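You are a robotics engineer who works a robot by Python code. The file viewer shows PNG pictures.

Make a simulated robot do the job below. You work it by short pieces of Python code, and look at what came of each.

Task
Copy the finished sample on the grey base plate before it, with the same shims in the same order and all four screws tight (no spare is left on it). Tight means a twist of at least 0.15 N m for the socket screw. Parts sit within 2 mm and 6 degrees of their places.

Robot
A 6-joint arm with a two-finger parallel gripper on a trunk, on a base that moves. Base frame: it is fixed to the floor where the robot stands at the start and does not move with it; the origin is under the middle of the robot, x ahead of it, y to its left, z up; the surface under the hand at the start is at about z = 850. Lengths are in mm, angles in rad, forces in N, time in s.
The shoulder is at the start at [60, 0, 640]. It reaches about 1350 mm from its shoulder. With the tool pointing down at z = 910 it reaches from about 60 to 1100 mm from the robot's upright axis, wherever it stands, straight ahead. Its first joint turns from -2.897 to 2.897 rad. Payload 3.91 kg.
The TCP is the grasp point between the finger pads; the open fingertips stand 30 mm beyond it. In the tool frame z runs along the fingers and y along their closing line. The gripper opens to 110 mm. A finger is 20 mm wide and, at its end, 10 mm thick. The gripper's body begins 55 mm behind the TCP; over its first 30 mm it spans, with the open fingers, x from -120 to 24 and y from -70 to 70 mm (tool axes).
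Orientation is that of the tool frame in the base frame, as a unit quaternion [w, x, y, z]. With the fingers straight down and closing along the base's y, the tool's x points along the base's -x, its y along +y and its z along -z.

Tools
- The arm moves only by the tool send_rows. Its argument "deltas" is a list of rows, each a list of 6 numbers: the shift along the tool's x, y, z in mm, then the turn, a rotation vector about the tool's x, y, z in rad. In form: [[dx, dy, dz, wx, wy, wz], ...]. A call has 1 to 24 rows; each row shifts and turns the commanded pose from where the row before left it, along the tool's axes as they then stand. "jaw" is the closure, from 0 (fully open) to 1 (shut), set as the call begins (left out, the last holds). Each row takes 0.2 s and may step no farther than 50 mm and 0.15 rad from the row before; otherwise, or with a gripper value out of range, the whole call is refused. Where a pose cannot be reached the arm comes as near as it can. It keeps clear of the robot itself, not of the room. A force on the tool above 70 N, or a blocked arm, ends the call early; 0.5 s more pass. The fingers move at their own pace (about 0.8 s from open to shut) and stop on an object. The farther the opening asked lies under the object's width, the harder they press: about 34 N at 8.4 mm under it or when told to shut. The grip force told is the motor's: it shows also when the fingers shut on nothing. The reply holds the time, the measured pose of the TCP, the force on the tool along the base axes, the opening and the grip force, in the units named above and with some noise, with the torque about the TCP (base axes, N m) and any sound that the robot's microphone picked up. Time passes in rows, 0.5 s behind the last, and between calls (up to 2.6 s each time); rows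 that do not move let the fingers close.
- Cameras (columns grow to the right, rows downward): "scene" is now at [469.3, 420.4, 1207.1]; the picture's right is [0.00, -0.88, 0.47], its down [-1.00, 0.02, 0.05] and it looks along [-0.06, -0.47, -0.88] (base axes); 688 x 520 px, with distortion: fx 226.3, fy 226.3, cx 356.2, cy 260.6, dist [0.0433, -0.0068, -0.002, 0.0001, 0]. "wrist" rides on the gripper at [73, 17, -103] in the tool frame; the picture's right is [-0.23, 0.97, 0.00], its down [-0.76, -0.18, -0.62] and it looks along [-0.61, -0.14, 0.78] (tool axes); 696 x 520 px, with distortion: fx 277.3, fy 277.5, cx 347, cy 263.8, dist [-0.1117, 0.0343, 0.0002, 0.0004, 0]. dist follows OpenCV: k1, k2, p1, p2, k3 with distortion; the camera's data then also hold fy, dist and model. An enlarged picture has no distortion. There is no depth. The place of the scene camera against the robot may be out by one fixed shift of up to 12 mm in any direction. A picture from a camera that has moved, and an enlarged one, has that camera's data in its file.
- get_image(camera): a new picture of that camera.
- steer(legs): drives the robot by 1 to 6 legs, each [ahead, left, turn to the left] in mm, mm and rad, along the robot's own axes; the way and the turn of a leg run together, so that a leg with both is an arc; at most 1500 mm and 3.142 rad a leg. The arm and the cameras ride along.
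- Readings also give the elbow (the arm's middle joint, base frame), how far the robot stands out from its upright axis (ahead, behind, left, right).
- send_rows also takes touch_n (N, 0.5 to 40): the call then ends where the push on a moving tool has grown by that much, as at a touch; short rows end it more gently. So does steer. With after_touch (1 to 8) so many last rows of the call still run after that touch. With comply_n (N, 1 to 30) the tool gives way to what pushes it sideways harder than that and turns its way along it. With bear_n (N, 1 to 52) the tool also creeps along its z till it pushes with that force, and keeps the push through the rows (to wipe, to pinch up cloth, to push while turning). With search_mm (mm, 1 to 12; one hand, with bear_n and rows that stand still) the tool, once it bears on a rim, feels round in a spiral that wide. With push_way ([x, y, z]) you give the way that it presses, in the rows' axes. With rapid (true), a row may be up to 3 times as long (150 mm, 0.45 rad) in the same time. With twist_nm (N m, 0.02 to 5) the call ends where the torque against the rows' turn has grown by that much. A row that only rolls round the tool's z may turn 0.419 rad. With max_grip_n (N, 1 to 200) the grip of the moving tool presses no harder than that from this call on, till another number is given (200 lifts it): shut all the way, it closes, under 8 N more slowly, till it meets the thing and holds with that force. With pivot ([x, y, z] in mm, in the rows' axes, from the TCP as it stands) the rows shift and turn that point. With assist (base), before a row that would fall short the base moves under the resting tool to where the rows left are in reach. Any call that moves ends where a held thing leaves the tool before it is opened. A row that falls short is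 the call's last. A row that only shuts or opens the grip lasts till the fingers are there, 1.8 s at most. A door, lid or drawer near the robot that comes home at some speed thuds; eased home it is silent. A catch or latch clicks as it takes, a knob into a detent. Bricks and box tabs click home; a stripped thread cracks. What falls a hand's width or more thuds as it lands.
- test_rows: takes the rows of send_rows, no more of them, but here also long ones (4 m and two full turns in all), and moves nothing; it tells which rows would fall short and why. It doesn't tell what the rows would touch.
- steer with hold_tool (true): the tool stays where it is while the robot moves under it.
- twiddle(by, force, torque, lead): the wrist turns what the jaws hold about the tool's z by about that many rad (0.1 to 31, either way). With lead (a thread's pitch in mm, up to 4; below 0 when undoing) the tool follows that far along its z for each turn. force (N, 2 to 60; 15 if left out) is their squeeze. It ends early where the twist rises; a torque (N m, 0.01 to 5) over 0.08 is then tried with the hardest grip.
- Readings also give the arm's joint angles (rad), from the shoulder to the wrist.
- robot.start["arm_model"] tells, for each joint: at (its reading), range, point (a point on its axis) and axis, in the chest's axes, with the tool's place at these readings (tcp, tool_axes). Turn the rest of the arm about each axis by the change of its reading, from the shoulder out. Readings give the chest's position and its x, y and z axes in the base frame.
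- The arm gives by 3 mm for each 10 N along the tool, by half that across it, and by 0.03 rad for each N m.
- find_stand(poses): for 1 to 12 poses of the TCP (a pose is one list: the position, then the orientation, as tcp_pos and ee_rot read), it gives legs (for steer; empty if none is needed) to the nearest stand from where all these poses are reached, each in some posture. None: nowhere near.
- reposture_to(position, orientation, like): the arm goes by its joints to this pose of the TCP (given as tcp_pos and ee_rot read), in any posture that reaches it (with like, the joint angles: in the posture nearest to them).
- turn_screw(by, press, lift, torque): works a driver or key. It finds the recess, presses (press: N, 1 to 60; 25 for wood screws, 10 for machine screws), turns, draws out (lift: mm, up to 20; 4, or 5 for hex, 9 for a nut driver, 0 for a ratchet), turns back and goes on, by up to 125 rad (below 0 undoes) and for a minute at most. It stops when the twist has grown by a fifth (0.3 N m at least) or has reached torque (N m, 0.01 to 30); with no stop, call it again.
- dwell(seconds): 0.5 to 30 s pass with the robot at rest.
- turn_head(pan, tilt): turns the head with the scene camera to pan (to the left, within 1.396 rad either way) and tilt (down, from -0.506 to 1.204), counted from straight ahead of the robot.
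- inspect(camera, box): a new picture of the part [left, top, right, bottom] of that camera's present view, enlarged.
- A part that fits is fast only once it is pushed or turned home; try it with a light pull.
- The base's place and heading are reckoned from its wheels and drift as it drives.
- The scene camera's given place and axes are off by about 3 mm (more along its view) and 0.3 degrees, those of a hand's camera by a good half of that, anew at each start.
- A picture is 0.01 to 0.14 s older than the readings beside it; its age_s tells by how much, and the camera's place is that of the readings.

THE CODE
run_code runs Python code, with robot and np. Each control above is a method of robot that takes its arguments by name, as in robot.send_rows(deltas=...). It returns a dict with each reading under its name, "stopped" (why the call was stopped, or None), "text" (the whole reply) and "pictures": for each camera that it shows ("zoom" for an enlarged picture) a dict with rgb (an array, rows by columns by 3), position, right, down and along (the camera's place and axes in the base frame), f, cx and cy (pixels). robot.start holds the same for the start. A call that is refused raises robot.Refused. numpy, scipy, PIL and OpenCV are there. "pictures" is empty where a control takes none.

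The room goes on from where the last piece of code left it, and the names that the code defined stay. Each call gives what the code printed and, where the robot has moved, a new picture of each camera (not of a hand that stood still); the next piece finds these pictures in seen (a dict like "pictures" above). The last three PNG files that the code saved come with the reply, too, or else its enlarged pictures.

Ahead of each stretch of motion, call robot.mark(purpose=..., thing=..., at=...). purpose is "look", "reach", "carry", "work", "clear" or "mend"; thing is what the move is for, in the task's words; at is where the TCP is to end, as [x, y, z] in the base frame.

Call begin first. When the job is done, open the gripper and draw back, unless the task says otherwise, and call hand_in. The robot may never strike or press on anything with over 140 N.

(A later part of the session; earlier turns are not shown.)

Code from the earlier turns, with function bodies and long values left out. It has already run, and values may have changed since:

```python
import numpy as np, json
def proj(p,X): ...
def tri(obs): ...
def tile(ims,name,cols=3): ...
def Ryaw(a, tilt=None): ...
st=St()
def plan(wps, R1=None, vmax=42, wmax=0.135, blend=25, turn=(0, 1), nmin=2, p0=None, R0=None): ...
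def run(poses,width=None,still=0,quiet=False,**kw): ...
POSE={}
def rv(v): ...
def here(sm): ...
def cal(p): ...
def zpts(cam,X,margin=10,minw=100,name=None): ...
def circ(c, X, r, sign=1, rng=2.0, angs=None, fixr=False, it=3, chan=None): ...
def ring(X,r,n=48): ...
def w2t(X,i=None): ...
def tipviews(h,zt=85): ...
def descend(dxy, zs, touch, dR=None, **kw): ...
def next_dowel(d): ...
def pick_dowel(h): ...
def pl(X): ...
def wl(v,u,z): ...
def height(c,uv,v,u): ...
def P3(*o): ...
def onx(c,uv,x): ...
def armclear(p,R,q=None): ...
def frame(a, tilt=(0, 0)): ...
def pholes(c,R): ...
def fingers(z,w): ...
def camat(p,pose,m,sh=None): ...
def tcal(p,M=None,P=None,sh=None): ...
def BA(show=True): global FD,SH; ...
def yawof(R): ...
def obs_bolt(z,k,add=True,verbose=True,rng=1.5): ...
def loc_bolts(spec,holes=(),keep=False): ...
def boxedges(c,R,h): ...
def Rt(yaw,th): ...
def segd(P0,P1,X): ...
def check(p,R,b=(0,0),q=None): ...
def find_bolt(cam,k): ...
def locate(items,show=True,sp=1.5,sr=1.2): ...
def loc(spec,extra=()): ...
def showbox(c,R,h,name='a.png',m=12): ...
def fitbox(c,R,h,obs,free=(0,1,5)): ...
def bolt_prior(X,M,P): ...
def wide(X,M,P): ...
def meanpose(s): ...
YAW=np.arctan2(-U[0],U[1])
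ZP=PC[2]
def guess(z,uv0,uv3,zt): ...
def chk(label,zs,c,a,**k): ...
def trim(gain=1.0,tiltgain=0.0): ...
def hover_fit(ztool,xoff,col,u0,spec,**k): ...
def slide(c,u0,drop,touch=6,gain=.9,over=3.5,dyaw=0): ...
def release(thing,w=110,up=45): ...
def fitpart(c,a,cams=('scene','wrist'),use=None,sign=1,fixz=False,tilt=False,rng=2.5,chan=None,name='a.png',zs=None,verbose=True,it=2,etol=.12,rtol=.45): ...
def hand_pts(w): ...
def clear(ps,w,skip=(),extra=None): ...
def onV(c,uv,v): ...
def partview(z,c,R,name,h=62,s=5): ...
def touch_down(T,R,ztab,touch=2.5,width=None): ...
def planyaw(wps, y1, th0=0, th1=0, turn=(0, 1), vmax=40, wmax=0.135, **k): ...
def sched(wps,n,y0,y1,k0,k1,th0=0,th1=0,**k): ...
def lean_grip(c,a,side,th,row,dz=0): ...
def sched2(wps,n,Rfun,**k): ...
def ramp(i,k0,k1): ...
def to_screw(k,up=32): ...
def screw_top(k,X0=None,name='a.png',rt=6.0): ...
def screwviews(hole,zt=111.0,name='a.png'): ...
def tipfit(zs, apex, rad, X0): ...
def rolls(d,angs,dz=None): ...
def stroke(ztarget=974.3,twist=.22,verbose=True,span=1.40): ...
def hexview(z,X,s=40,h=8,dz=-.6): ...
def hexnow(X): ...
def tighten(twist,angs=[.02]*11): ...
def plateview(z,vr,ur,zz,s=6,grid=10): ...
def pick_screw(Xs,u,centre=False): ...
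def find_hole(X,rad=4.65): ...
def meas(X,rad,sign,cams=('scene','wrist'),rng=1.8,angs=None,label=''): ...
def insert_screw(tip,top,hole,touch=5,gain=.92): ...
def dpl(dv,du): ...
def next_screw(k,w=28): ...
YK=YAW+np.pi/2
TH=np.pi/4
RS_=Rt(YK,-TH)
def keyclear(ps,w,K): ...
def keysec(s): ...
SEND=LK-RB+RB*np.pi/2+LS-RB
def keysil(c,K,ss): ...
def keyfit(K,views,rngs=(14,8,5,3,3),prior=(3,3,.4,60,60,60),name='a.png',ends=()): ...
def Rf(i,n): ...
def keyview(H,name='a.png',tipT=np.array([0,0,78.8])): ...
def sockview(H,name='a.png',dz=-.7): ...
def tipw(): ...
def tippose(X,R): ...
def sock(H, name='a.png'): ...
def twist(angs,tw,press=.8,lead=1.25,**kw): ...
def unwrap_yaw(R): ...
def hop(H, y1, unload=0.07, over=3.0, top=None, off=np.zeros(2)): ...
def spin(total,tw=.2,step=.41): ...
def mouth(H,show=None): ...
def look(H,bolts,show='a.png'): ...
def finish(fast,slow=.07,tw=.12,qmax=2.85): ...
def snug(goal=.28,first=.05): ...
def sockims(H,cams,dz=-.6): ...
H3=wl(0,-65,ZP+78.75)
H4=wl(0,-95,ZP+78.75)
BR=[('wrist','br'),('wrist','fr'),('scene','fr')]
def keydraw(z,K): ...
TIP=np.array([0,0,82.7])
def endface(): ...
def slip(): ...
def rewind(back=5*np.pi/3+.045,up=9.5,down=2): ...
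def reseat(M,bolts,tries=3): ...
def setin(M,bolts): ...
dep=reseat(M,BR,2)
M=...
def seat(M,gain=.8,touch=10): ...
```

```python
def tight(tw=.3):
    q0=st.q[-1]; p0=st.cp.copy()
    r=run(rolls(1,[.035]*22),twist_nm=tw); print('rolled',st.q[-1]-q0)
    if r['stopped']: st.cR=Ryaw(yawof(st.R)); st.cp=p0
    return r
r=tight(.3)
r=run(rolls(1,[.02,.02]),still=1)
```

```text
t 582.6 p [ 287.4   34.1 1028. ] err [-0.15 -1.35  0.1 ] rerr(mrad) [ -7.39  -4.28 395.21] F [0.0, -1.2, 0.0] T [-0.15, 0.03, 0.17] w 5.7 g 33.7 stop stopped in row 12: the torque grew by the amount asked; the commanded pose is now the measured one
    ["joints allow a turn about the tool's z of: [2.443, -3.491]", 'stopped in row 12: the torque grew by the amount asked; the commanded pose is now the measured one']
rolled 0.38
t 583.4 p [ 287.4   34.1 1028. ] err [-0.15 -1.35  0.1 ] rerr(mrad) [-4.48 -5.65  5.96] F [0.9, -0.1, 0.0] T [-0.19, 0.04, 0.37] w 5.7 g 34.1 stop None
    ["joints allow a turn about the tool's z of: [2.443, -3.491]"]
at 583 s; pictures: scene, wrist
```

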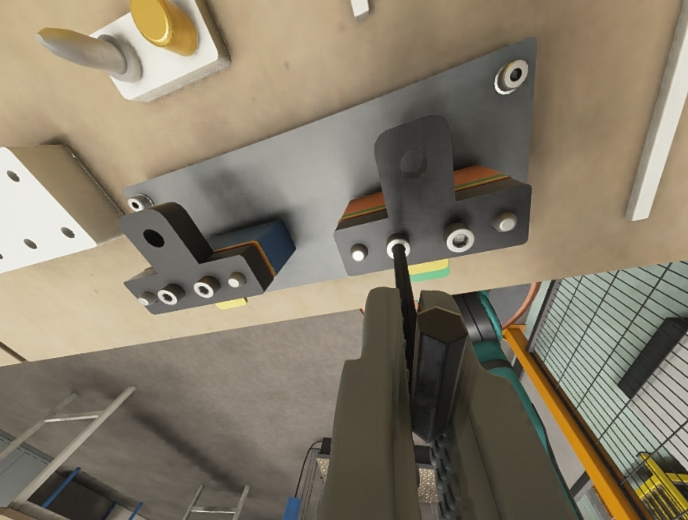

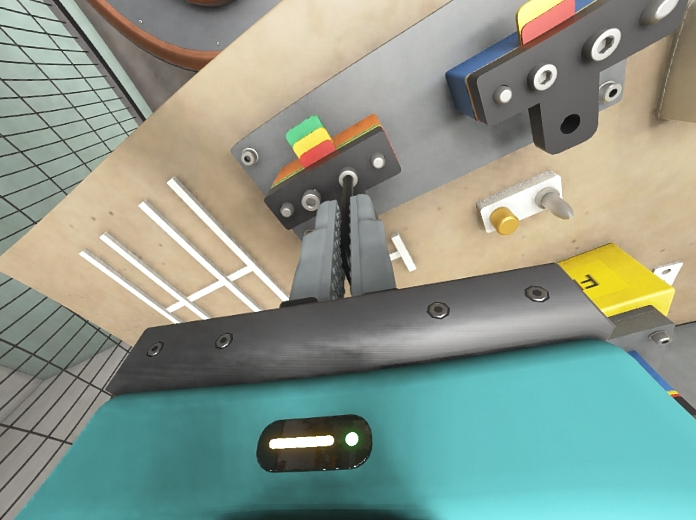

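```python
y1=YAW+np.radians(-20.6)+np.pi
ps=hop(H4,y1,unload=.13,top=H4[2]+8,over=3.6,off=np.array([-1.0,1.3]))
ps=[ps[0]]+ps
robot.mark(purpose='carry',thing='hex key',at=(H4+[0,0,78]).tolist())
r=run(ps,rapid=True)
M=look(H4,BR); print(st.q,slip()); zs=keyview(M,'b.png',TIP)
```

```text
t 586.7 p [ 290.9    4.7 1040.5] err [-0.68 -0.9  -0.06] rerr(mrad) [-8.4  -3.07 -4.71] F [0.8, 0.2, 0.4] T [-0.02, 0.02, -0.04] w 5.1 g 34.0 stop None
    ["joints allow a turn about the tool's z of: [5.585, -0.349]"]
station 94 [ 291.86    5.8  1040.19] off cmd [ 0.28  0.2  -0.38] [-8.68 -2.1  -2.72]
   wrist br [-0.66  0.96] 2.97 0.02 
   wrist fr [-0.39  0.92] 2.95 0.02 
   scene fr [-0.6   1.15] 2.96 0.02 
located [ 292.48    4.89 1040.69] vs readings [ 0.62 -0.9   0.5  -0.22  0.05 -0.31] off cmd [ 0.9  -0.7   0.13] [-8.9  -2.05 -3.03] n 3 rms 0.7
mouth [ -0.14 -94.81  78.77] [0.02, 0.02] tip-mouth [ 0.19 -0.33  3.71]
[-0.29 -0.37  0.    1.96 -0.01  1.55 -2.62] (-2, 0, 0.98)
tip - head (V,U,z) [ 0.19 -0.33  3.71]
at 587 s; pictures: scene, wrist, a.png, b.png
```

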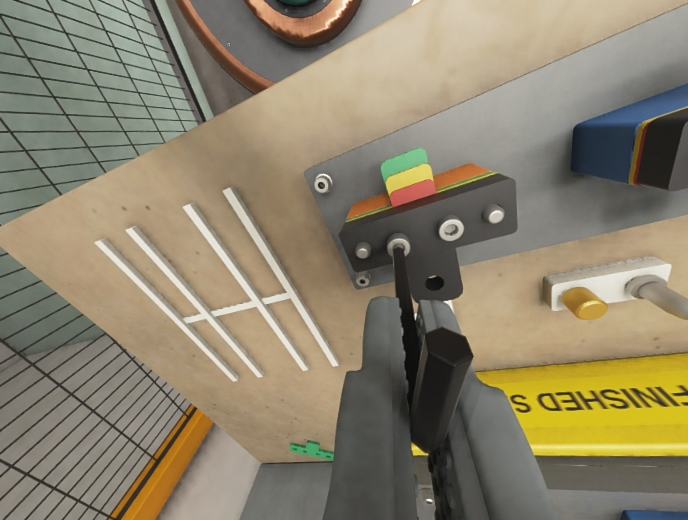

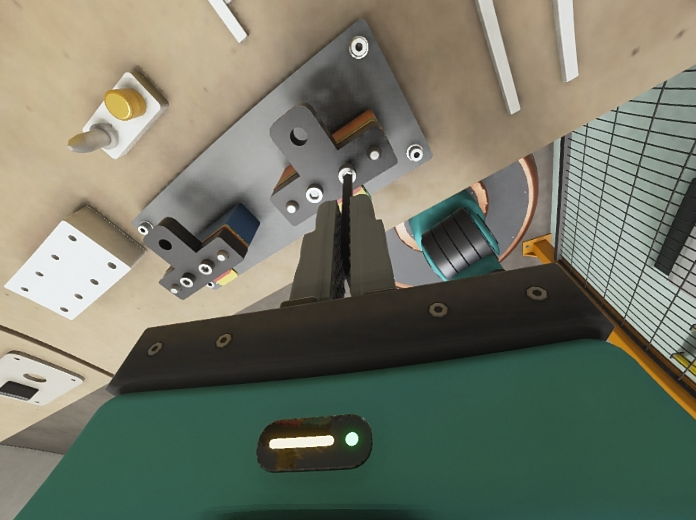

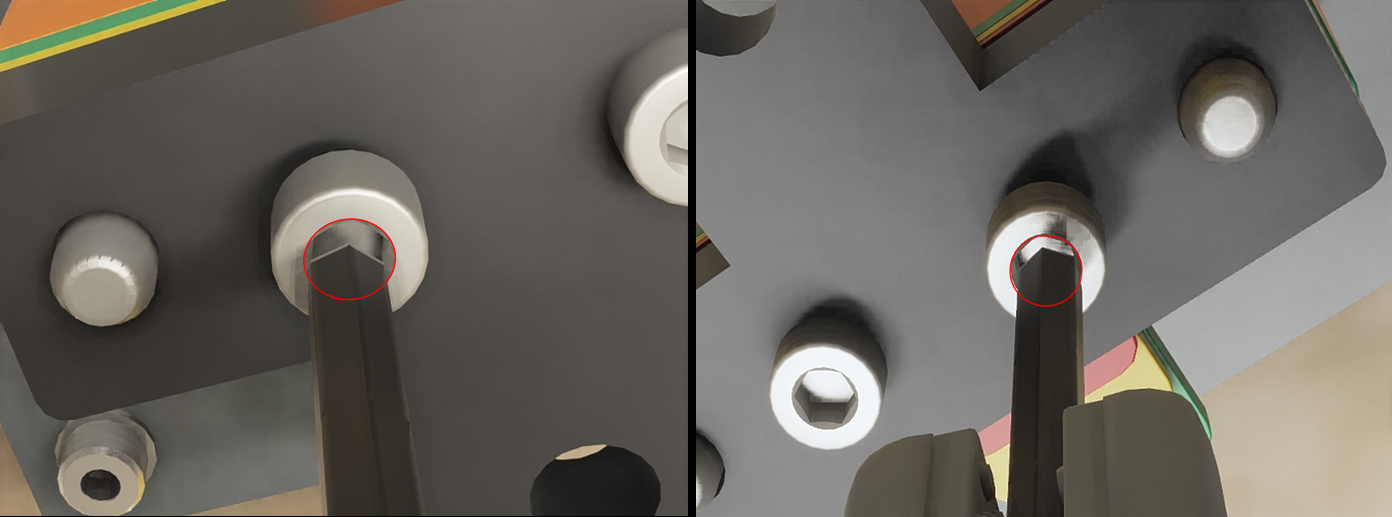

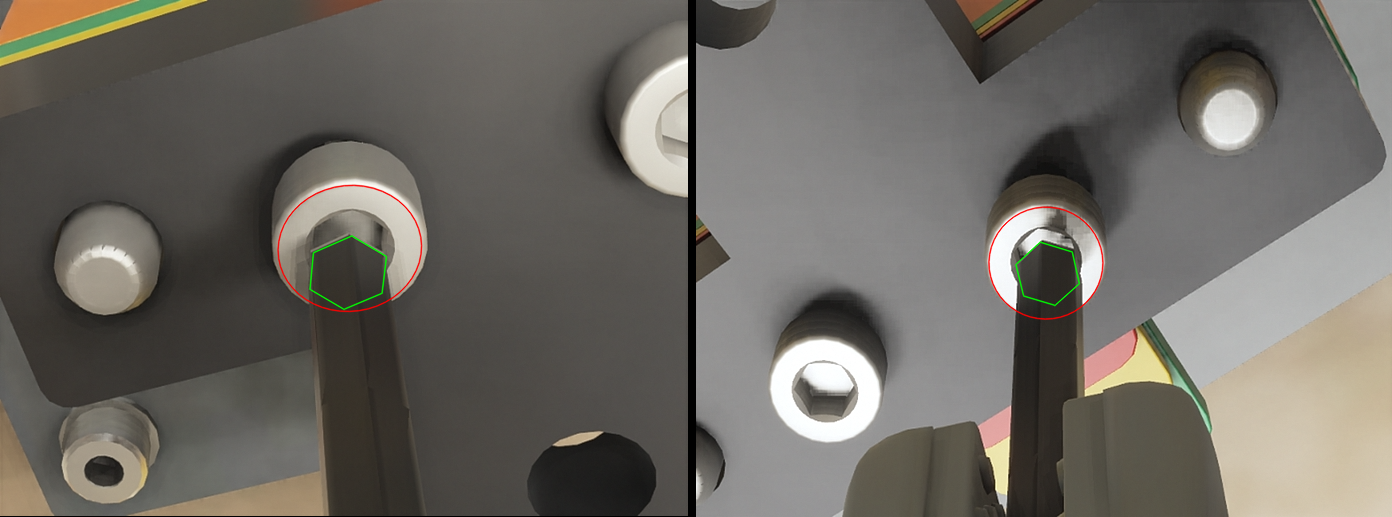

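```python
TIP=np.array([0,.12,82.8])
robot.mark(purpose='work',thing='socket screw',at=(H4+[0,0,73]).tolist())
for k in range(4):
    setin(M,BR)
    r=spin(5*np.pi/3+.045); assert not r['stopped']
    r=rewind(); M=look(np.r_[H4[:2],M[2]-1.04],BR); s=slip(); print('slip px',s); assert abs(s[1])<4
X3=mouth(wl(0,-65,ZP+74))[0]; print(pl(X3),'rad to go',(M[2]-X3[2])/1.25*2*np.pi)
```

```text
t 588.6 p [ 292.6    5.4 1037. ] err [ 1.16 -0.49  6.25] rerr(mrad) [-8.4  -3.07 -4.71] F [-0.9, 0.9, -0.2] T [0.03, -0.03, -0.02] w 5.1 g 33.9 stop stopped in row 7: the force on the tool changed by as much as was asked; the commanded pose now lies on the row's line, as far along as the tool got
    ["joints allow a turn about the tool's z of: [5.585, -0.349]", "stopped in row 7: the force on the tool changed by as much as was asked; the commanded pose now lies on the row's line, as far along as the tool got"]
shift [-0.15  0.3 ] gap 3.6 depth -0.1
station 95 [ 292.59    5.59 1036.89] off cmd [ 1.15 -0.3  -0.11] [-8.19 -2.32 -4.13]
   wrist br [0.19 0.69] 2.97 0.02 
   wrist fr [0.24 0.59] 2.96 0.02 
   scene fr [0.33 0.7 ] 2.97 0.00 
located [ 292.38    4.94 1036.86] vs readings [-0.21 -0.65 -0.03 -0.11  0.09 -0.6 ] off cmd [ 0.94 -0.95 -0.14] [-8.3  -2.22 -4.73] n 3 rms 0.74
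mouth [ -0.05 -94.83  78.61] [0.04, 0.04] tip-mouth [-0.01 -0.33 -0.05]
t 590.9 p [ 292.1    5.5 1031.5] err [ 0.69 -0.69  4.  ] rerr(mrad) [-8.18 -1.08 -4.71] F [-0.2, 0.3, 0.6] T [0.0, -0.03, -0.01] w 5.1 g 34.1 stop stopped in row 8: the force on the tool changed by as much as was asked; the commanded pose now lies on the row's line, as far along as the tool got
    ["joints allow a turn about the tool's z of: [5.585, -0.349]", "stopped in row 8: the force on the tool changed by as much as was asked; the commanded pose now lies on the row's line, as far along as the tool got"]
  nudge [-0.03  0.3 ] depth 5.6
t 594.3 p [ 290.8    6.2 1030.9] err [-0.61  0.01  0.1 ] rerr(mrad) [-11.46  -8.99   3.4 ] F [0.4, -1.1, 1.8] T [-0.06, 0.0, 0.03] w 5.1 g 34.7 stop None
    ["joints allow a turn about the tool's z of: [0.349, -5.585]"]
t 598.8 p [ 292.4    6.1 1038.5] err [ 0.99 -0.09  0.2 ] rerr(mrad) [-2.44 -3.75 -0.74] F [-0.1, -0.3, -1.0] T [-0.02, -0.01, -0.03] w 5.1 g 34.1 stop None
    ["joints allow a turn about the tool's z of: [5.585, -0.349]"]
station 96 [ 292.4     5.88 1038.07] off cmd [ 0.99 -0.31 -0.23] [-3.75 -3.39 -1.03]
   wrist br [-0.44  1.21] 2.97 0.02 
   wrist fr [-0.3   0.98] 2.96 0.02 
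   scene fr [-0.35  1.19] 2.96 0.02 
located [ 292.87    4.81 1038.29] vs readings [ 0.47 -1.07  0.23 -0.2   0.03 -1.64] off cmd [ 1.46 -1.38 -0.01] [-3.95 -3.36 -2.67] n 3 rms 0.76
mouth [ -0.04 -94.82  77.78] [0.02, 0.02] tip-mouth [ 0.59 -0.18  2.2 ]
slip px (-1, 0, 0.99)
t 600.7 p [ 291.8    5.5 1033.2] err [ 0.81 -0.76  3.3 ] rerr(mrad) [-2.9  -7.72  1.48] F [-1.3, -1.3, 3.7] T [-0.1, 0.06, 0.01] w 5.1 g 34.5 stop None
    ["joints allow a turn about the tool's z of: [5.585, -0.349]"]
shift [-0.42  0.07] gap 2.2 depth 3.1
t 604.1 p [ 292.7    5.5 1030.6] err [ 1.71 -0.76  0.2 ] rerr(mrad) [-6.65 -4.87  0.79] F [0.6, -0.5, 2.8] T [-0.11, 0.03, 0.01] w 5.1 g 33.9 stop None
    ["joints allow a turn about the tool's z of: [0.349, -5.585]"]
t 608.5 p [ 290.9    6.  1036.3] err [-0.09 -0.26 -1.6 ] rerr(mrad) [-8.18 -1.08 -0.74] F [0.4, -0.2, -0.4] T [-0.04, 0.0, -0.01] w 5.1 g 34.1 stop None
    ["joints allow a turn about the tool's z of: [5.585, -0.349]"]
station 97 [ 291.42    6.32 1036.6 ] off cmd [ 0.44  0.06 -1.3 ] [-10.4   -2.37  -0.89]
   wrist br [-0.45  1.39] 2.97 0.02 
   wrist fr [-0.39  1.33] 2.97 0.02 
   scene fr [-0.29  1.39] 2.96 0.02 
located [ 291.83    4.96 1036.55] vs readings [ 0.41 -1.36 -0.05 -0.15  0.03 -0.49] off cmd [ 0.85 -1.3  -1.35] [-10.55  -2.34  -1.37] n 3 rms 0.71
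mouth [  0.05 -94.9   76.41] [0.07, 0.07] tip-mouth [-0.67 -0.34  1.84]
slip px (0, 0, 0.99)
t 610.3 p [ 291.2    5.9 1031.3] err [-0.22 -0.66  1.44] rerr(mrad) [-2.67 -5.73  5.45] F [-1.0, -0.5, 2.9] T [-0.03, 0.04, 0.0] w 5.1 g 34.0 stop None
    ["joints allow a turn about the tool's z of: [5.585, -0.349]"]
shift [0.43 0.3 ] gap 1.8 depth 3.2
t 613.8 p [ 291.7    5.5 1029.3] err [ 0.28 -1.06 -1.06] rerr(mrad) [-12.21  -7.14  -1.06] F [-0.1, -1.9, 2.9] T [-0.08, 0.07, 0.01] w 5.1 g 34.3 stop None
    ["joints allow a turn about the tool's z of: [0.349, -5.585]"]
t 618.3 p [ 292.7    7.7 1034.7] err [ 1.28  1.14 -3.16] rerr(mrad) [-8.18 -1.08 -0.74] F [0.3, 0.0, 0.5] T [0.01, 0.01, -0.02] w 5.1 g 34.3 stop None
    ["joints allow a turn about the tool's z of: [5.585, -0.349]"]
station 98 [ 292.46    7.54 1035.37] off cmd [ 1.04  0.98 -2.49] [-9.95 -1.18 -0.28]
   wrist br [-0.03  1.7 ] 2.97 0.02 
   wrist fr [0.08 1.56] 2.96 0.02 
   scene fr [0.05 1.75] 2.97 0.02 
located [ 292.5     5.93 1035.57] vs readings [ 0.04 -1.6   0.19 -0.23  0.07 -0.9 ] off cmd [ 1.09 -0.62 -2.29] [-10.18  -1.1   -1.18] n 3 rms 0.72
mouth [  0.02 -94.77  75.41] [0.08, 0.08] tip-mouth [0.05 0.44 1.85]
slip px (0, 0, 0.99)
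t 620.1 p [ 292.3    5.2 1030.3] err [ 0.88 -1.05  0.49] rerr(mrad) [-6.64 -5.28  5.45] F [-0.7, -0.4, 3.1] T [-0.02, 0.08, 0.01] w 5.1 g 34.0 stop None
    ["joints allow a turn about the tool's z of: [5.585, -0.349]"]
shift [ 0.   -0.31] gap 1.9 depth 2.5
station 99 [ 291.55    6.37 1029.6 ] off cmd [ 0.13  0.12 -1.  ] [-9.5  -6.19  5.49]
   wrist br [-0.76  1.15] 2.97 0.02 
   wrist fr [-0.86  1.05] 2.97 0.02 
   scene fr [-0.58  1.12] 2.97 0.02 
located [ 292.28    5.22 1029.28] vs readings [ 0.72 -1.15 -0.31 -0.11 -0.01 -0.31] off cmd [ 0.85 -1.02 -1.32] [-9.61 -6.2   5.18] n 3 rms 0.82
mouth [ -0.   -94.93  75.43] [0.05, 0.05] tip-mouth [ 0.19 -0.08 -4.45]
t 623.6 p [ 291.1    5.9 1028.2] err [-0.32 -0.35 -1.7 ] rerr(mrad) [-8.51 -5.63  7.86] F [-0.1, -1.7, 2.4] T [-0.12, 0.06, -0.01] w 5.1 g 34.3 stop None
    ["joints allow a turn about the tool's z of: [0.349, -5.585]"]
t 628.1 p [ 292.     7.1 1034. ] err [ 0.58  0.85 -3.4 ] rerr(mrad) [-6.87 -7.27 -2.73] F [0.4, 0.3, -0.1] T [0.0, 0.02, -0.04] w 5.1 g 33.7 stop None
    ["joints allow a turn about the tool's z of: [5.585, -0.349]"]
station 100 [ 291.91    6.88 1033.77] off cmd [ 0.49  0.63 -3.63] [-8.36 -7.83 -2.35]
   wrist br [-0.8  1.2] 2.96 0.02 
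   wrist fr [-0.58  1.02] 2.96 0.02 
   scene fr [-0.74  1.24] 2.96 0.02 
located [ 292.73    5.82 1034.16] vs readings [ 0.82 -1.06  0.39 -0.21  0.   -1.45] off cmd [ 1.31 -0.43 -3.24] [-8.58 -7.83 -3.8 ] n 3 rms 0.65
mouth [  0.07 -94.62  74.64] [0.12, 0.12] tip-mouth [0.78 0.21 1.22]
slip px (0, 0, 0.99)
[  0.   -64.94  73.92] rad to go 3.6090094187033697
at 628 s; pictures: scene, wrist, a.png
```

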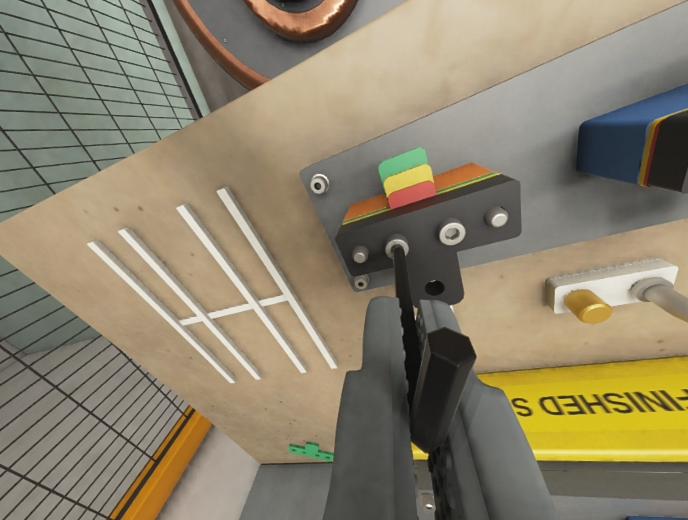

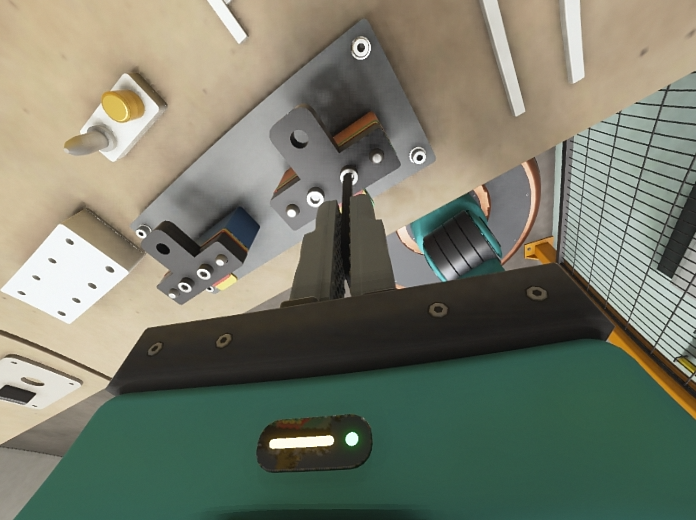

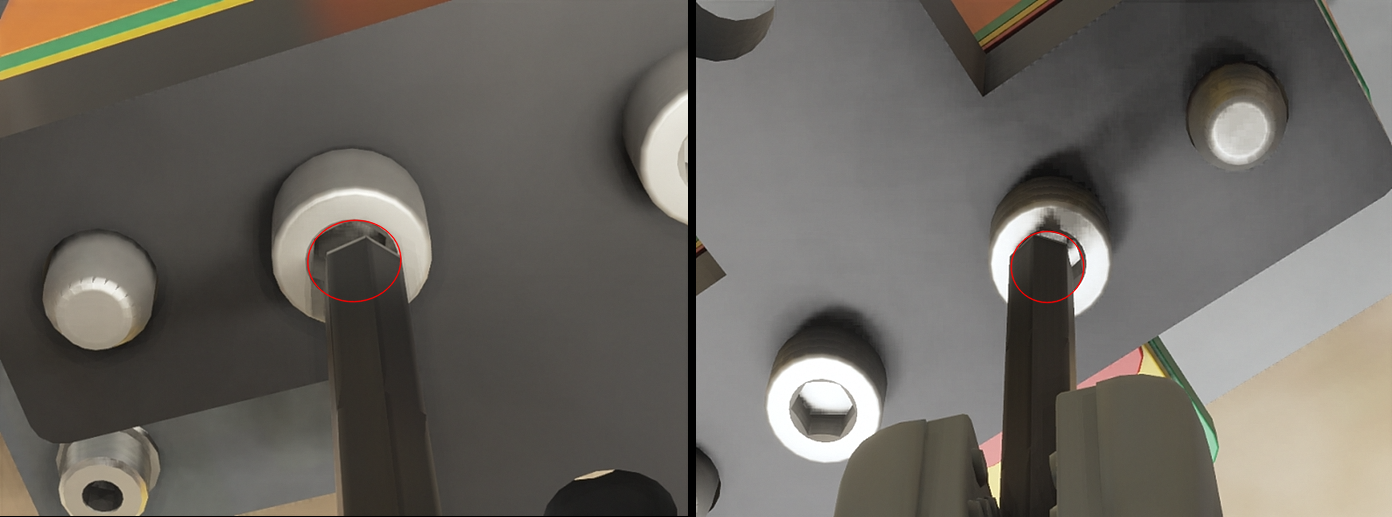

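```python
st.cp[2]=st.p[2]
setin(M,BR)
r=finish(2.1,slow=.08); assert r['stopped']
r=tight(.28)
r=run(rolls(1,[.018,.018]),still=1)
```

```text
t 629.9 p [ 290.8    6.9 1028.8] err [-0.1   0.87  2.22] rerr(mrad) [ -7.55 -13.22   5.45] F [3.2, 0.9, 3.5] T [0.07, -0.23, 0.0] w 5.1 g 34.1 stop None
    ["joints allow a turn about the tool's z of: [5.585, -0.349]"]
shift [-0.53 -0.22] gap 1.2 depth 4.0
t 634.0 p [ 289.6    5.9 1027.4] err [-1.3  -0.13  0.42] rerr(mrad) [ -9.69 -12.03 582.26] F [-1.0, -0.1, -0.6] T [-0.07, 0.06, 0.03] w 5.1 g 34.4 stop stopped in row 18: the torque grew by the amount asked; the commanded pose is now the measured one
    ["joints allow a turn about the tool's z of: [2.618, -3.142]", 'stopped in row 18: the torque grew by the amount asked; the commanded pose is now the measured one']
rolled 2.879
t 637.6 p [ 289.7    5.7 1027.4] err [-1.2  -0.33  0.  ] rerr(mrad) [ -8.14  -9.89 555.8 ] F [0.4, -0.9, -0.7] T [0.0, 0.02, 0.13] w 5.2 g 34.4 stop stopped in row 8: the torque grew by the amount asked; the commanded pose is now the measured one
    ["joints allow a turn about the tool's z of: [2.443, -3.491]", 'stopped in row 8: the torque grew by the amount asked; the commanded pose is now the measured one']
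rolled 0.21700000000000003
t 638.4 p [ 289.8    5.4 1027.4] err [-1.1  -0.63  0.  ] rerr(mrad) [ -3.27 -11.72  -2.2 ] F [1.8, 2.0, 0.1] T [-0.14, -0.05, 0.3] w 5.7 g 33.8 stop None
    ["joints allow a turn about the tool's z of: [2.443, -3.491]"]
at 638 s; pictures: scene, wrist
```

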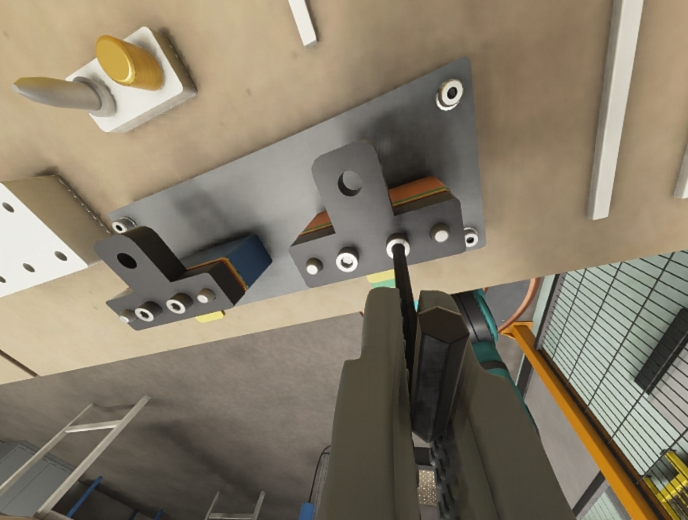

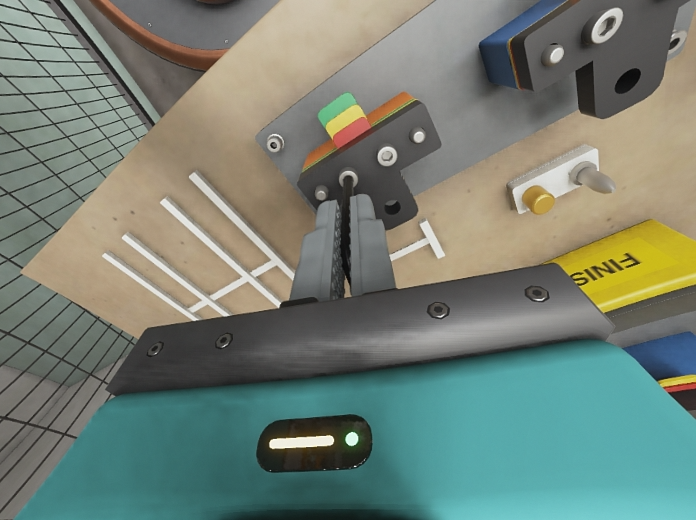

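```python
here('s1'); P=POSE[st.i]
st.cp=P[0].copy(); st.cR=P[1].copy()
HOLE=wl(104.85,225.0,889.7)
Ru=st.cR@rv([0,0,-.12]); t0=st.cp+st.cR@TIP
ps=[(st.cp.copy(),Ru),(st.cp.copy(),Ru),(st.cp+[0,0,3],Ru),(st.cp+[0,0,8],Ru)]
T=HOLE+[0,0,8]-Ryaw(YAW)@TIP+np.r_[-.3,-.3,0]
ps+=plan([st.cp+[0,0,32],wl(70,120,st.cp[2]+32),np.r_[T[:2],T[2]+40],T],Ryaw(YAW),blend=[14,60,30],vmax=34,turn=(.08,.7),p0=ps[-1][0],R0=Ru)
KT2=np.array([[0,0,82.8],[0,0,60],[0,0,40]])
for p,R in ps: print(pl(p).round(),clear([(p,R)],6,extra=KT2),end='; ')
print(len(ps))
```

```text
station 101 [ 290.44    3.98 1027.68] off cmd [-0.46 -2.05  0.28] [ -2.03 -10.67  -0.95]
[ -2. -95. 152.] {'myR': 0}; [ -2. -95. 152.] {'myR': 0}; [ -2. -95. 155.] {'myR': 0}; [ -2. -95. 160.] {'myR': 0}; [ -2. -95. 170.] {'myR': 7}; [  2. -82. 184.] {'myR': 21}; [ 13. -51. 184.] {'myR': 21}; [ 23. -19. 184.] {'myR': 23, 'myL': 54}; [ 34.  12. 184.] {'myR': 47, 'myL': 28}; [ 44.  43. 184.] {'myL': 21}; [ 55.  75. 184.] {'myL': 21}; [ 65. 106. 181.] {'myL': 20}; [ 75. 136. 176.] {'myL': 24}; [ 85. 167. 167.] {'myL': 47}; [ 95. 196. 156.] {'holder': 59}; [103. 221. 137.] {'holder': 40}; [105. 225. 115.] {'holder': 18, 'table': 58}; [105. 225. 105.] {'holder': 8, 'table': 48}; 18
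at 638 s; pictures: none, as the robot has not moved
```

```python
robot.mark(purpose='carry',thing='hex key',at=(T-[0,0,43]).tolist())
r=run(ps); here('s1'); loc([('wrist','bl'),('scene','bl')])
zs=keyview(HOLE,'a.png',TIP); o=[]
for z in zs:
    c=cal(z); cp_=np.array(c['position']); a0=np.arctan2(*(cp_-HOLE)[1::-1])
    Y,r_,e=circ(c,HOLE,4.6,1,1.5,angs=a0+np.linspace(-1.9,1.9,40),fixr=True); o.append((c,proj(c,Y)[0])); print(pl(Y),e)
Hh,e=tri(o); print(pl(Hh),e,pl(tipw()))
```

```text
t 642.6 p [353.6 334.9 979.1] err [-0.63  0.03 -1.4 ] rerr(mrad) [-3.73 -4.25 -5.58] F [-0.6, 1.0, 0.1] T [-0.05, 0.01, 0.0] w 5.6 g 34.2 stop None
    ["joints allow a turn about the tool's z of: [2.269, -3.665]"]
station 102 [354.46 334.74 978.93] off cmd [ 0.24 -0.13 -1.57] [-2.23 -3.45 -5.89]
   wrist bl [-1.   -0.02] 2.96 0.03 
   scene bl [-0.95  0.04] 2.80 0.07 
located [355.44 334.78 979.  ] vs readings [ 0.98  0.04  0.07 -0.04 -0.06  0.17] off cmd [ 1.21 -0.09 -1.5 ] [-2.27 -3.51 -5.73] n 2 rms 0.2
tip - head (V,U,z) [ 1.12 -0.73  6.5 ]
[104.94 224.92  14.19] 0.022332982988858774
[104.95 224.94  14.19] 0.0188181872179358
[104.94 224.93  14.2 ] [0.01, 0.01] [105.97 224.27  20.69]
at 643 s; pictures: scene, wrist, a.png
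```

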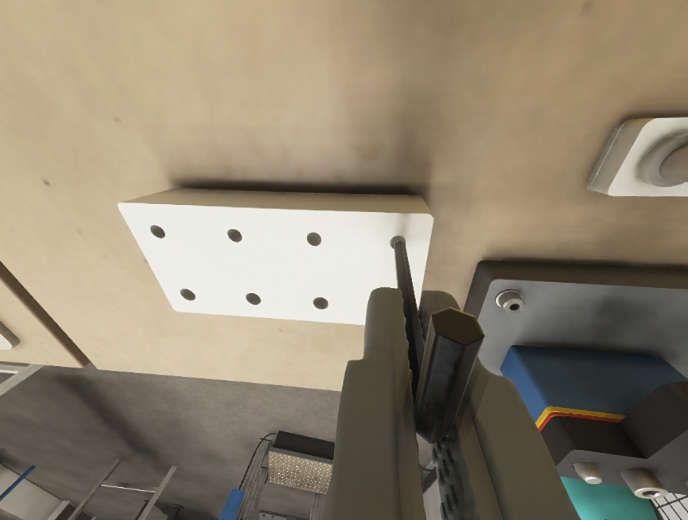

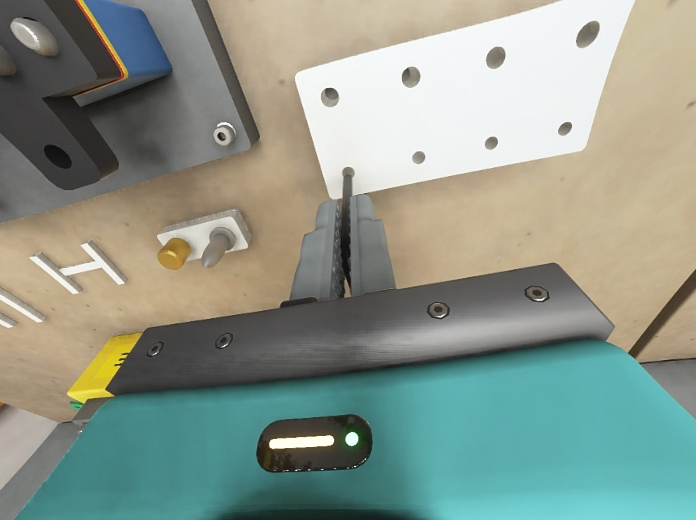

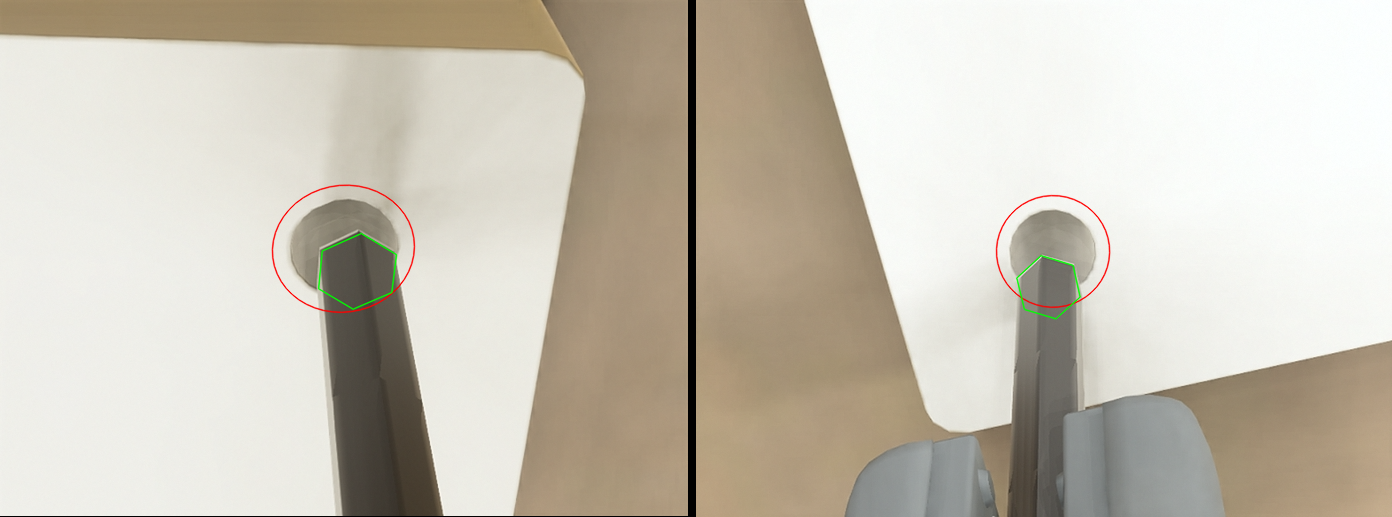

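```python
r=descend((Hh-tipw())[:2]*.8,[2,5,8,12,17,22,27,32,36,38.5,40,41.5,43,44.5,46,47.5],3)
here('s1'); print(pl(tipw()),tipw()[2])
```

```text
t 644.0 p [354.9 335.4 971.7] err [ 1.56  0.11 38.7 ] rerr(mrad) [-1.86 -2.13 -5.58] F [0.2, 0.8, 1.8] T [0.03, -0.02, -0.01] w 5.4 g 34.1 stop stopped in row 5: the force on the tool changed by as much as was asked; the commanded pose now lies on the row's line, as far along as the tool got
    ["joints allow a turn about the tool's z of: [2.269, -3.665]", "stopped in row 5: the force on the tool changed by as much as was asked; the commanded pose now lies on the row's line, as far along as the tool got"]
station 103 [355.11 334.42 972.44] off cmd [ 1.77 -0.88  0.74] [-0.59 -2.32 -5.84]
[105.52 224.1   14.13] 889.6431873710751
at 644 s; pictures: scene, wrist
```

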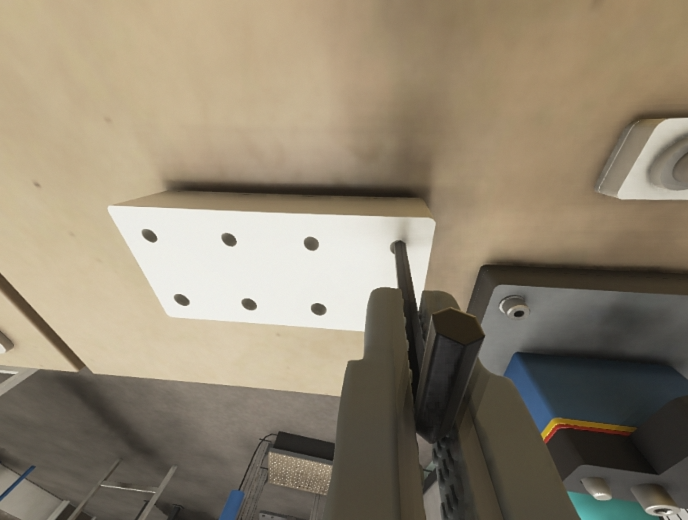

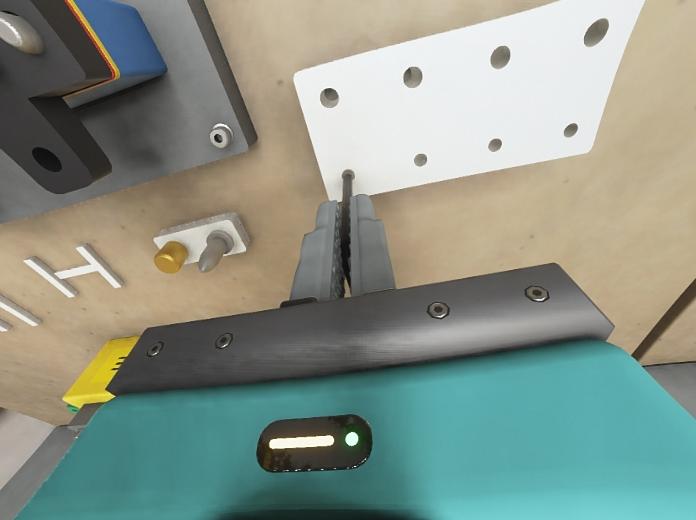

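```python
loc([('wrist','bl'),('scene','bl')])
def holefit(H,rad,name='a.png',tipT=None):
    zs=keyview(H,name,TIP if tipT is None else tipT); o=[]
    for z in zs:
        c=cal(z); cp_=np.array(c['position']); a0=np.arctan2(*(cp_-H)[1::-1])
        Y,r_,e=circ(c,H,rad,1,1.5,angs=a0+np.linspace(-1.9,1.9,40),fixr=True); o.append((c,proj(c,Y)[0]))
    Hh,e=tri(o); print('hole',pl(Hh),e); return Hh
Hh=holefit(HOLE,4.6); print(pl(tipw())-pl(Hh))
```

```text
wrist bl [-0.84  0.13] 2.94 0.04 
   scene bl [-0.28  0.36] 2.78 0.07 
located [355.83 334.58 973.02] vs readings [ 0.72  0.16  0.58 -0.13  0.02  0.13] off cmd [ 2.49 -0.71  1.32] [-0.71 -2.3  -5.71] n 2 rms 0.06
tip - head (V,U,z) [ 1.39 -0.84  0.52]
hole [104.92 224.92  14.2 ] [0.0, 0.0]
[ 1.32 -0.76  0.51]
at 644 s; pictures: a.png
```

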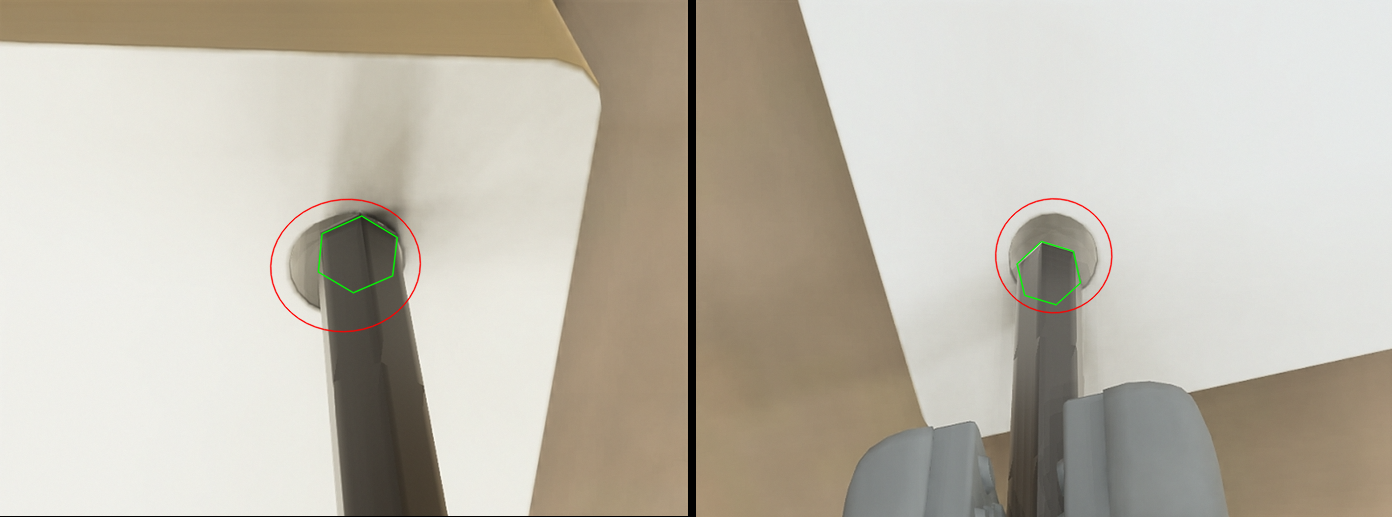

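```python
r=descend((Hh-tipw())[:2]*1.0,[-.5,0,2,5,10,15,20,25,29,32,34,35.5,37,38.5,40,41.5],3.5)
here('s1'); print(pl(tipw()),tipw()[2])
```

```text
t 647.6 p [353.5 337.2 936.6] err [1.57 1.33 6.4 ] rerr(mrad) [-1.73 -4.12 -5.58] F [0.3, -0.3, 2.4] T [0.09, 0.03, 0.0] w 5.4 g 34.1 stop stopped in row 15: the force on the tool changed by as much as was asked; the commanded pose now lies on the row's line, as far along as the tool got
    ["joints allow a turn about the tool's z of: [2.269, -3.665]", "stopped in row 15: the force on the tool changed by as much as was asked; the commanded pose now lies on the row's line, as far along as the tool got"]
station 104 [353.8  336.1  936.71] off cmd [1.87 0.23 0.11] [-0.07 -2.81 -5.99]
[104.48 225.98 -21.6 ] 853.9086851718112
at 648 s; pictures: scene, wrist
```

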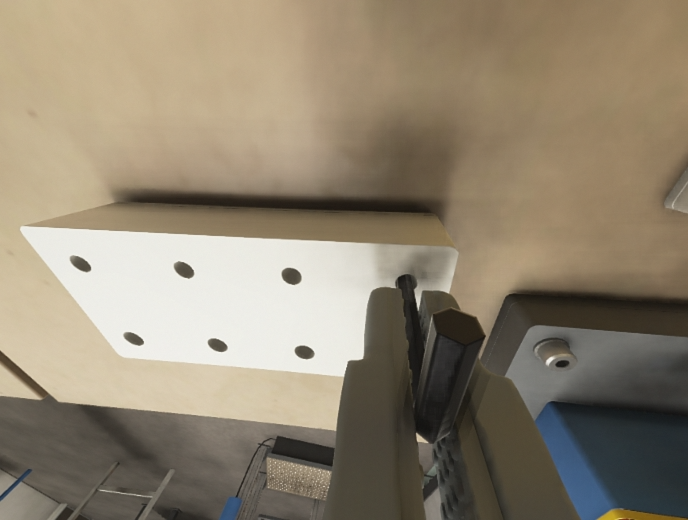

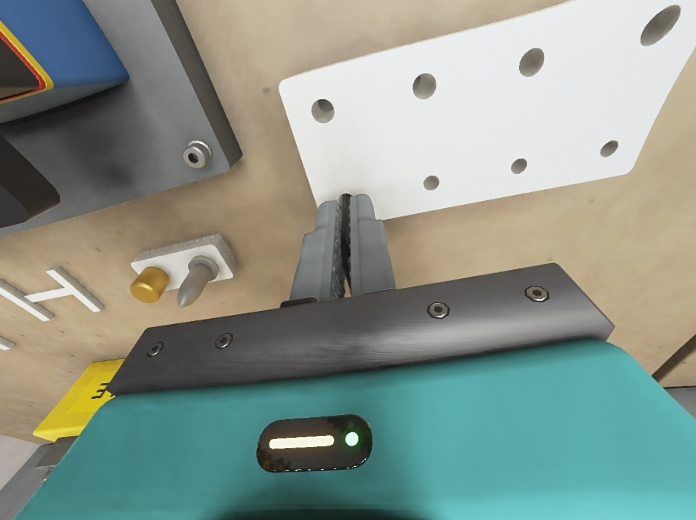

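```python
robot.mark(purpose='clear',thing='hex key',at=(st.cp+[0,0,55]).tolist())
r=run([],width=28,still=2); here('s1'); loc([('wrist','bl'),('scene','bl')])
Ki=(wl(104.3,225.5,854.5),rv([0,0,YAW])@rv([0,.028,0])); Kw2=np.array([Ki[0]+Ki[1]@keysec(s)[0] for s in np.linspace(0,SEND,30)])
zs=[zpts(c,Kw2[8:],22) for c in('scene','wrist')]
tile([keydraw(z,Ki) for z in zs],'a.png',2)
```

```text
t 648.3 p [353.6 337.  936.1] err [ 1.67  1.13 -0.5 ] rerr(mrad) [-3.73 -4.25 -7.58] F [0.2, 0.7, 0.2] T [0.0, 0.01, 0.0] w 28.7 g 0.0 stop None
    ['mean force: [-0.28, -0.11, 0.3]', "joints allow a turn about the tool's z of: [2.269, -3.665]"]
station 105 [353.93 335.84 936.18] off cmd [ 2.   -0.03 -0.42] [-1.44 -2.12 -6.67]
   wrist bl [-0.76  0.37] 2.89 0.05 
   scene bl [-0.21  0.57] 2.67 0.09 
located [354.55 335.76 936.58] vs readings [ 0.61 -0.08  0.4  -0.04  0.07  0.26] off cmd [ 2.61 -0.11 -0.02] [-1.48 -2.06 -6.41] n 2 rms 0.43
at 648 s; pictures: scene, wrist, a.png
```

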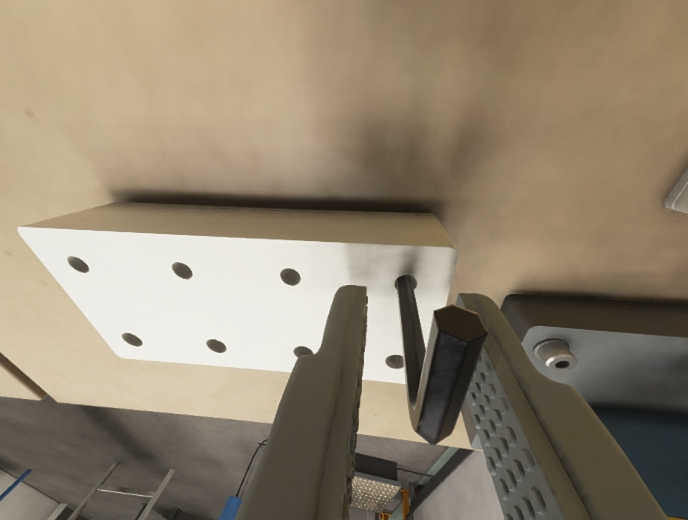

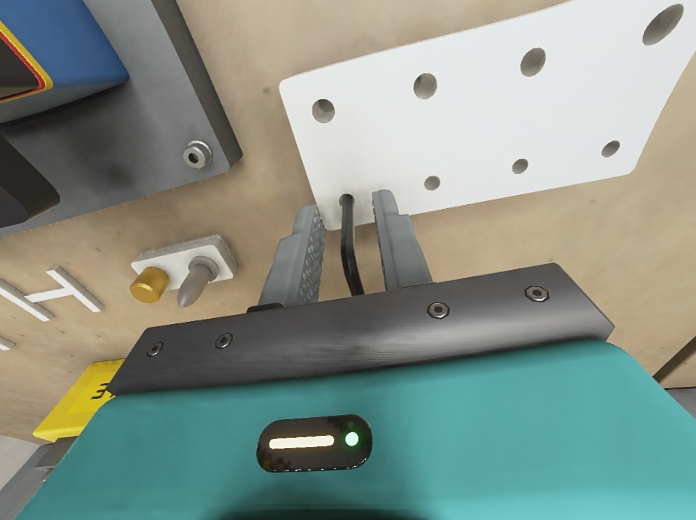

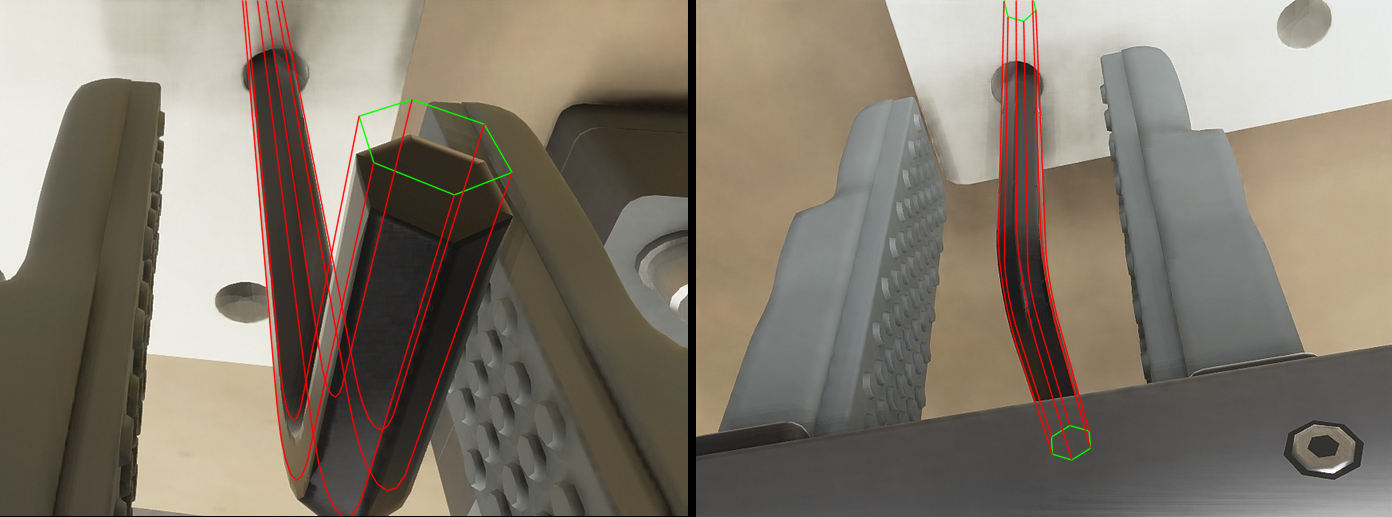

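```python
P=POSE[st.i]; st.cp=st.cp+.6*(P[0]-st.cp); st.cR=rv([-.002,-.003,-.006])@st.cR
Ki=(wl(104.5,225.5,854.5),rv([0,0,YAW])@rv([0,.014,0])); Kw2=np.array([Ki[0]+Ki[1]@keysec(s)[0] for s in np.linspace(0,SEND,30)])
KX2=Ki[0]+Ki[1]@[0,0,59.5]; G3=KX2-RS_[:,2]*29.8; H3v=G3-RS_[:,2]*16
def Rf(i,n): return Rt(YAW+(YK-YAW)*ramp(i,4,n-3),-TH*ramp(i,4,n-2))
ps=sched2([st.cp+[0,0,62],wl(105,256,1004),G3-RS_[:,2]*52,H3v],21,Rf,blend=[16,18,16],vmax=30)
kc=keyclear(ps,28,Kw2); print(kc,clear(ps,28))
for p,R in ps: print(pl(p).round(),end=' ')
```

```text
rows 21 max step 8.3 0.131
[10.4, 10.4, 10.4, 10.4, 9.7, 8.9, 11.7, 15.9, 19.4, 21.4, 22.1, 23.0, 22.6, 21.2, 21.0, 20.2, 17.4, 12.5, 8.1, 8.0, 8.0] {'myL': 57, 'holder': 19, 'plate': 55, 'table': 60}
[104. 226.  64.] [104. 226.  69.] [104. 226.  78.] [104. 226.  86.] [104. 226.  94.] [104. 226. 103.] [104. 226. 111.] [104. 229. 119.] [104. 235. 124.] [105. 243. 126.] [105. 251. 126.] [105. 259. 122.] [105. 265. 117.] [105. 271. 111.] [105. 276. 104.] [105. 278.  97.] [105. 275.  89.] [105. 270.  83.] [105. 264.  77.] [105. 260.  73.] [105. 258.  71.]
at 648 s; pictures: none, as the robot has not moved
```

```python
robot.mark(purpose='reach',thing='hex key',at=G3.tolist())
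r=run(ps); here('s1'); loc([('wrist','bl'),('wrist','fl')])
zs=[zpts(c,Kw2[8:],15) for c in('scene','wrist')]
K3=keyfit(Ki,[(zs[0],list(np.arange(38,90,3.))),(zs[1],list(np.arange(50,SEND,3.)))],rngs=(20,10,5,3,3),prior=(1.5,1.5,.4,25,25,40))
print('crossing in tool',w2t(K3[0]+K3[1]@[0,0,59.5]))
```

```text
t 652.9 p [350.6 369.7 945.7] err [-0.07  1.74 -0.68] rerr(mrad) [2.5  4.46 4.46] F [0.5, 0.3, 0.6] T [-0.01, 0.01, -0.02] w 28.7 g 0.1 stop None
    ["joints allow a turn about the tool's z of: [3.316, -1.745]"]
station 106 [351.06 368.81 945.96] off cmd [ 0.39  0.85 -0.42] [0.68 3.51 3.64]
   wrist bl [-0.52  1.14] 2.88 0.05 
   wrist fl [-0.43  0.76] 2.95 0.04 
located [351.9  367.71 946.11] vs readings [ 0.84 -1.11  0.15 -0.02 -0.52 -3.  ] off cmd [ 1.23 -0.25 -0.27] [0.67 2.98 0.65] n 2 rms 0.26
key tip [105.31 224.84] 854.3 axis (V,U) per 100 [ 0.81 -0.2 ] short leg az 0.007445739407455493 n 81 med 0.46
crossing in tool [ 0.37  0.65 45.99]
at 653 s; pictures: scene, wrist, a.png
```

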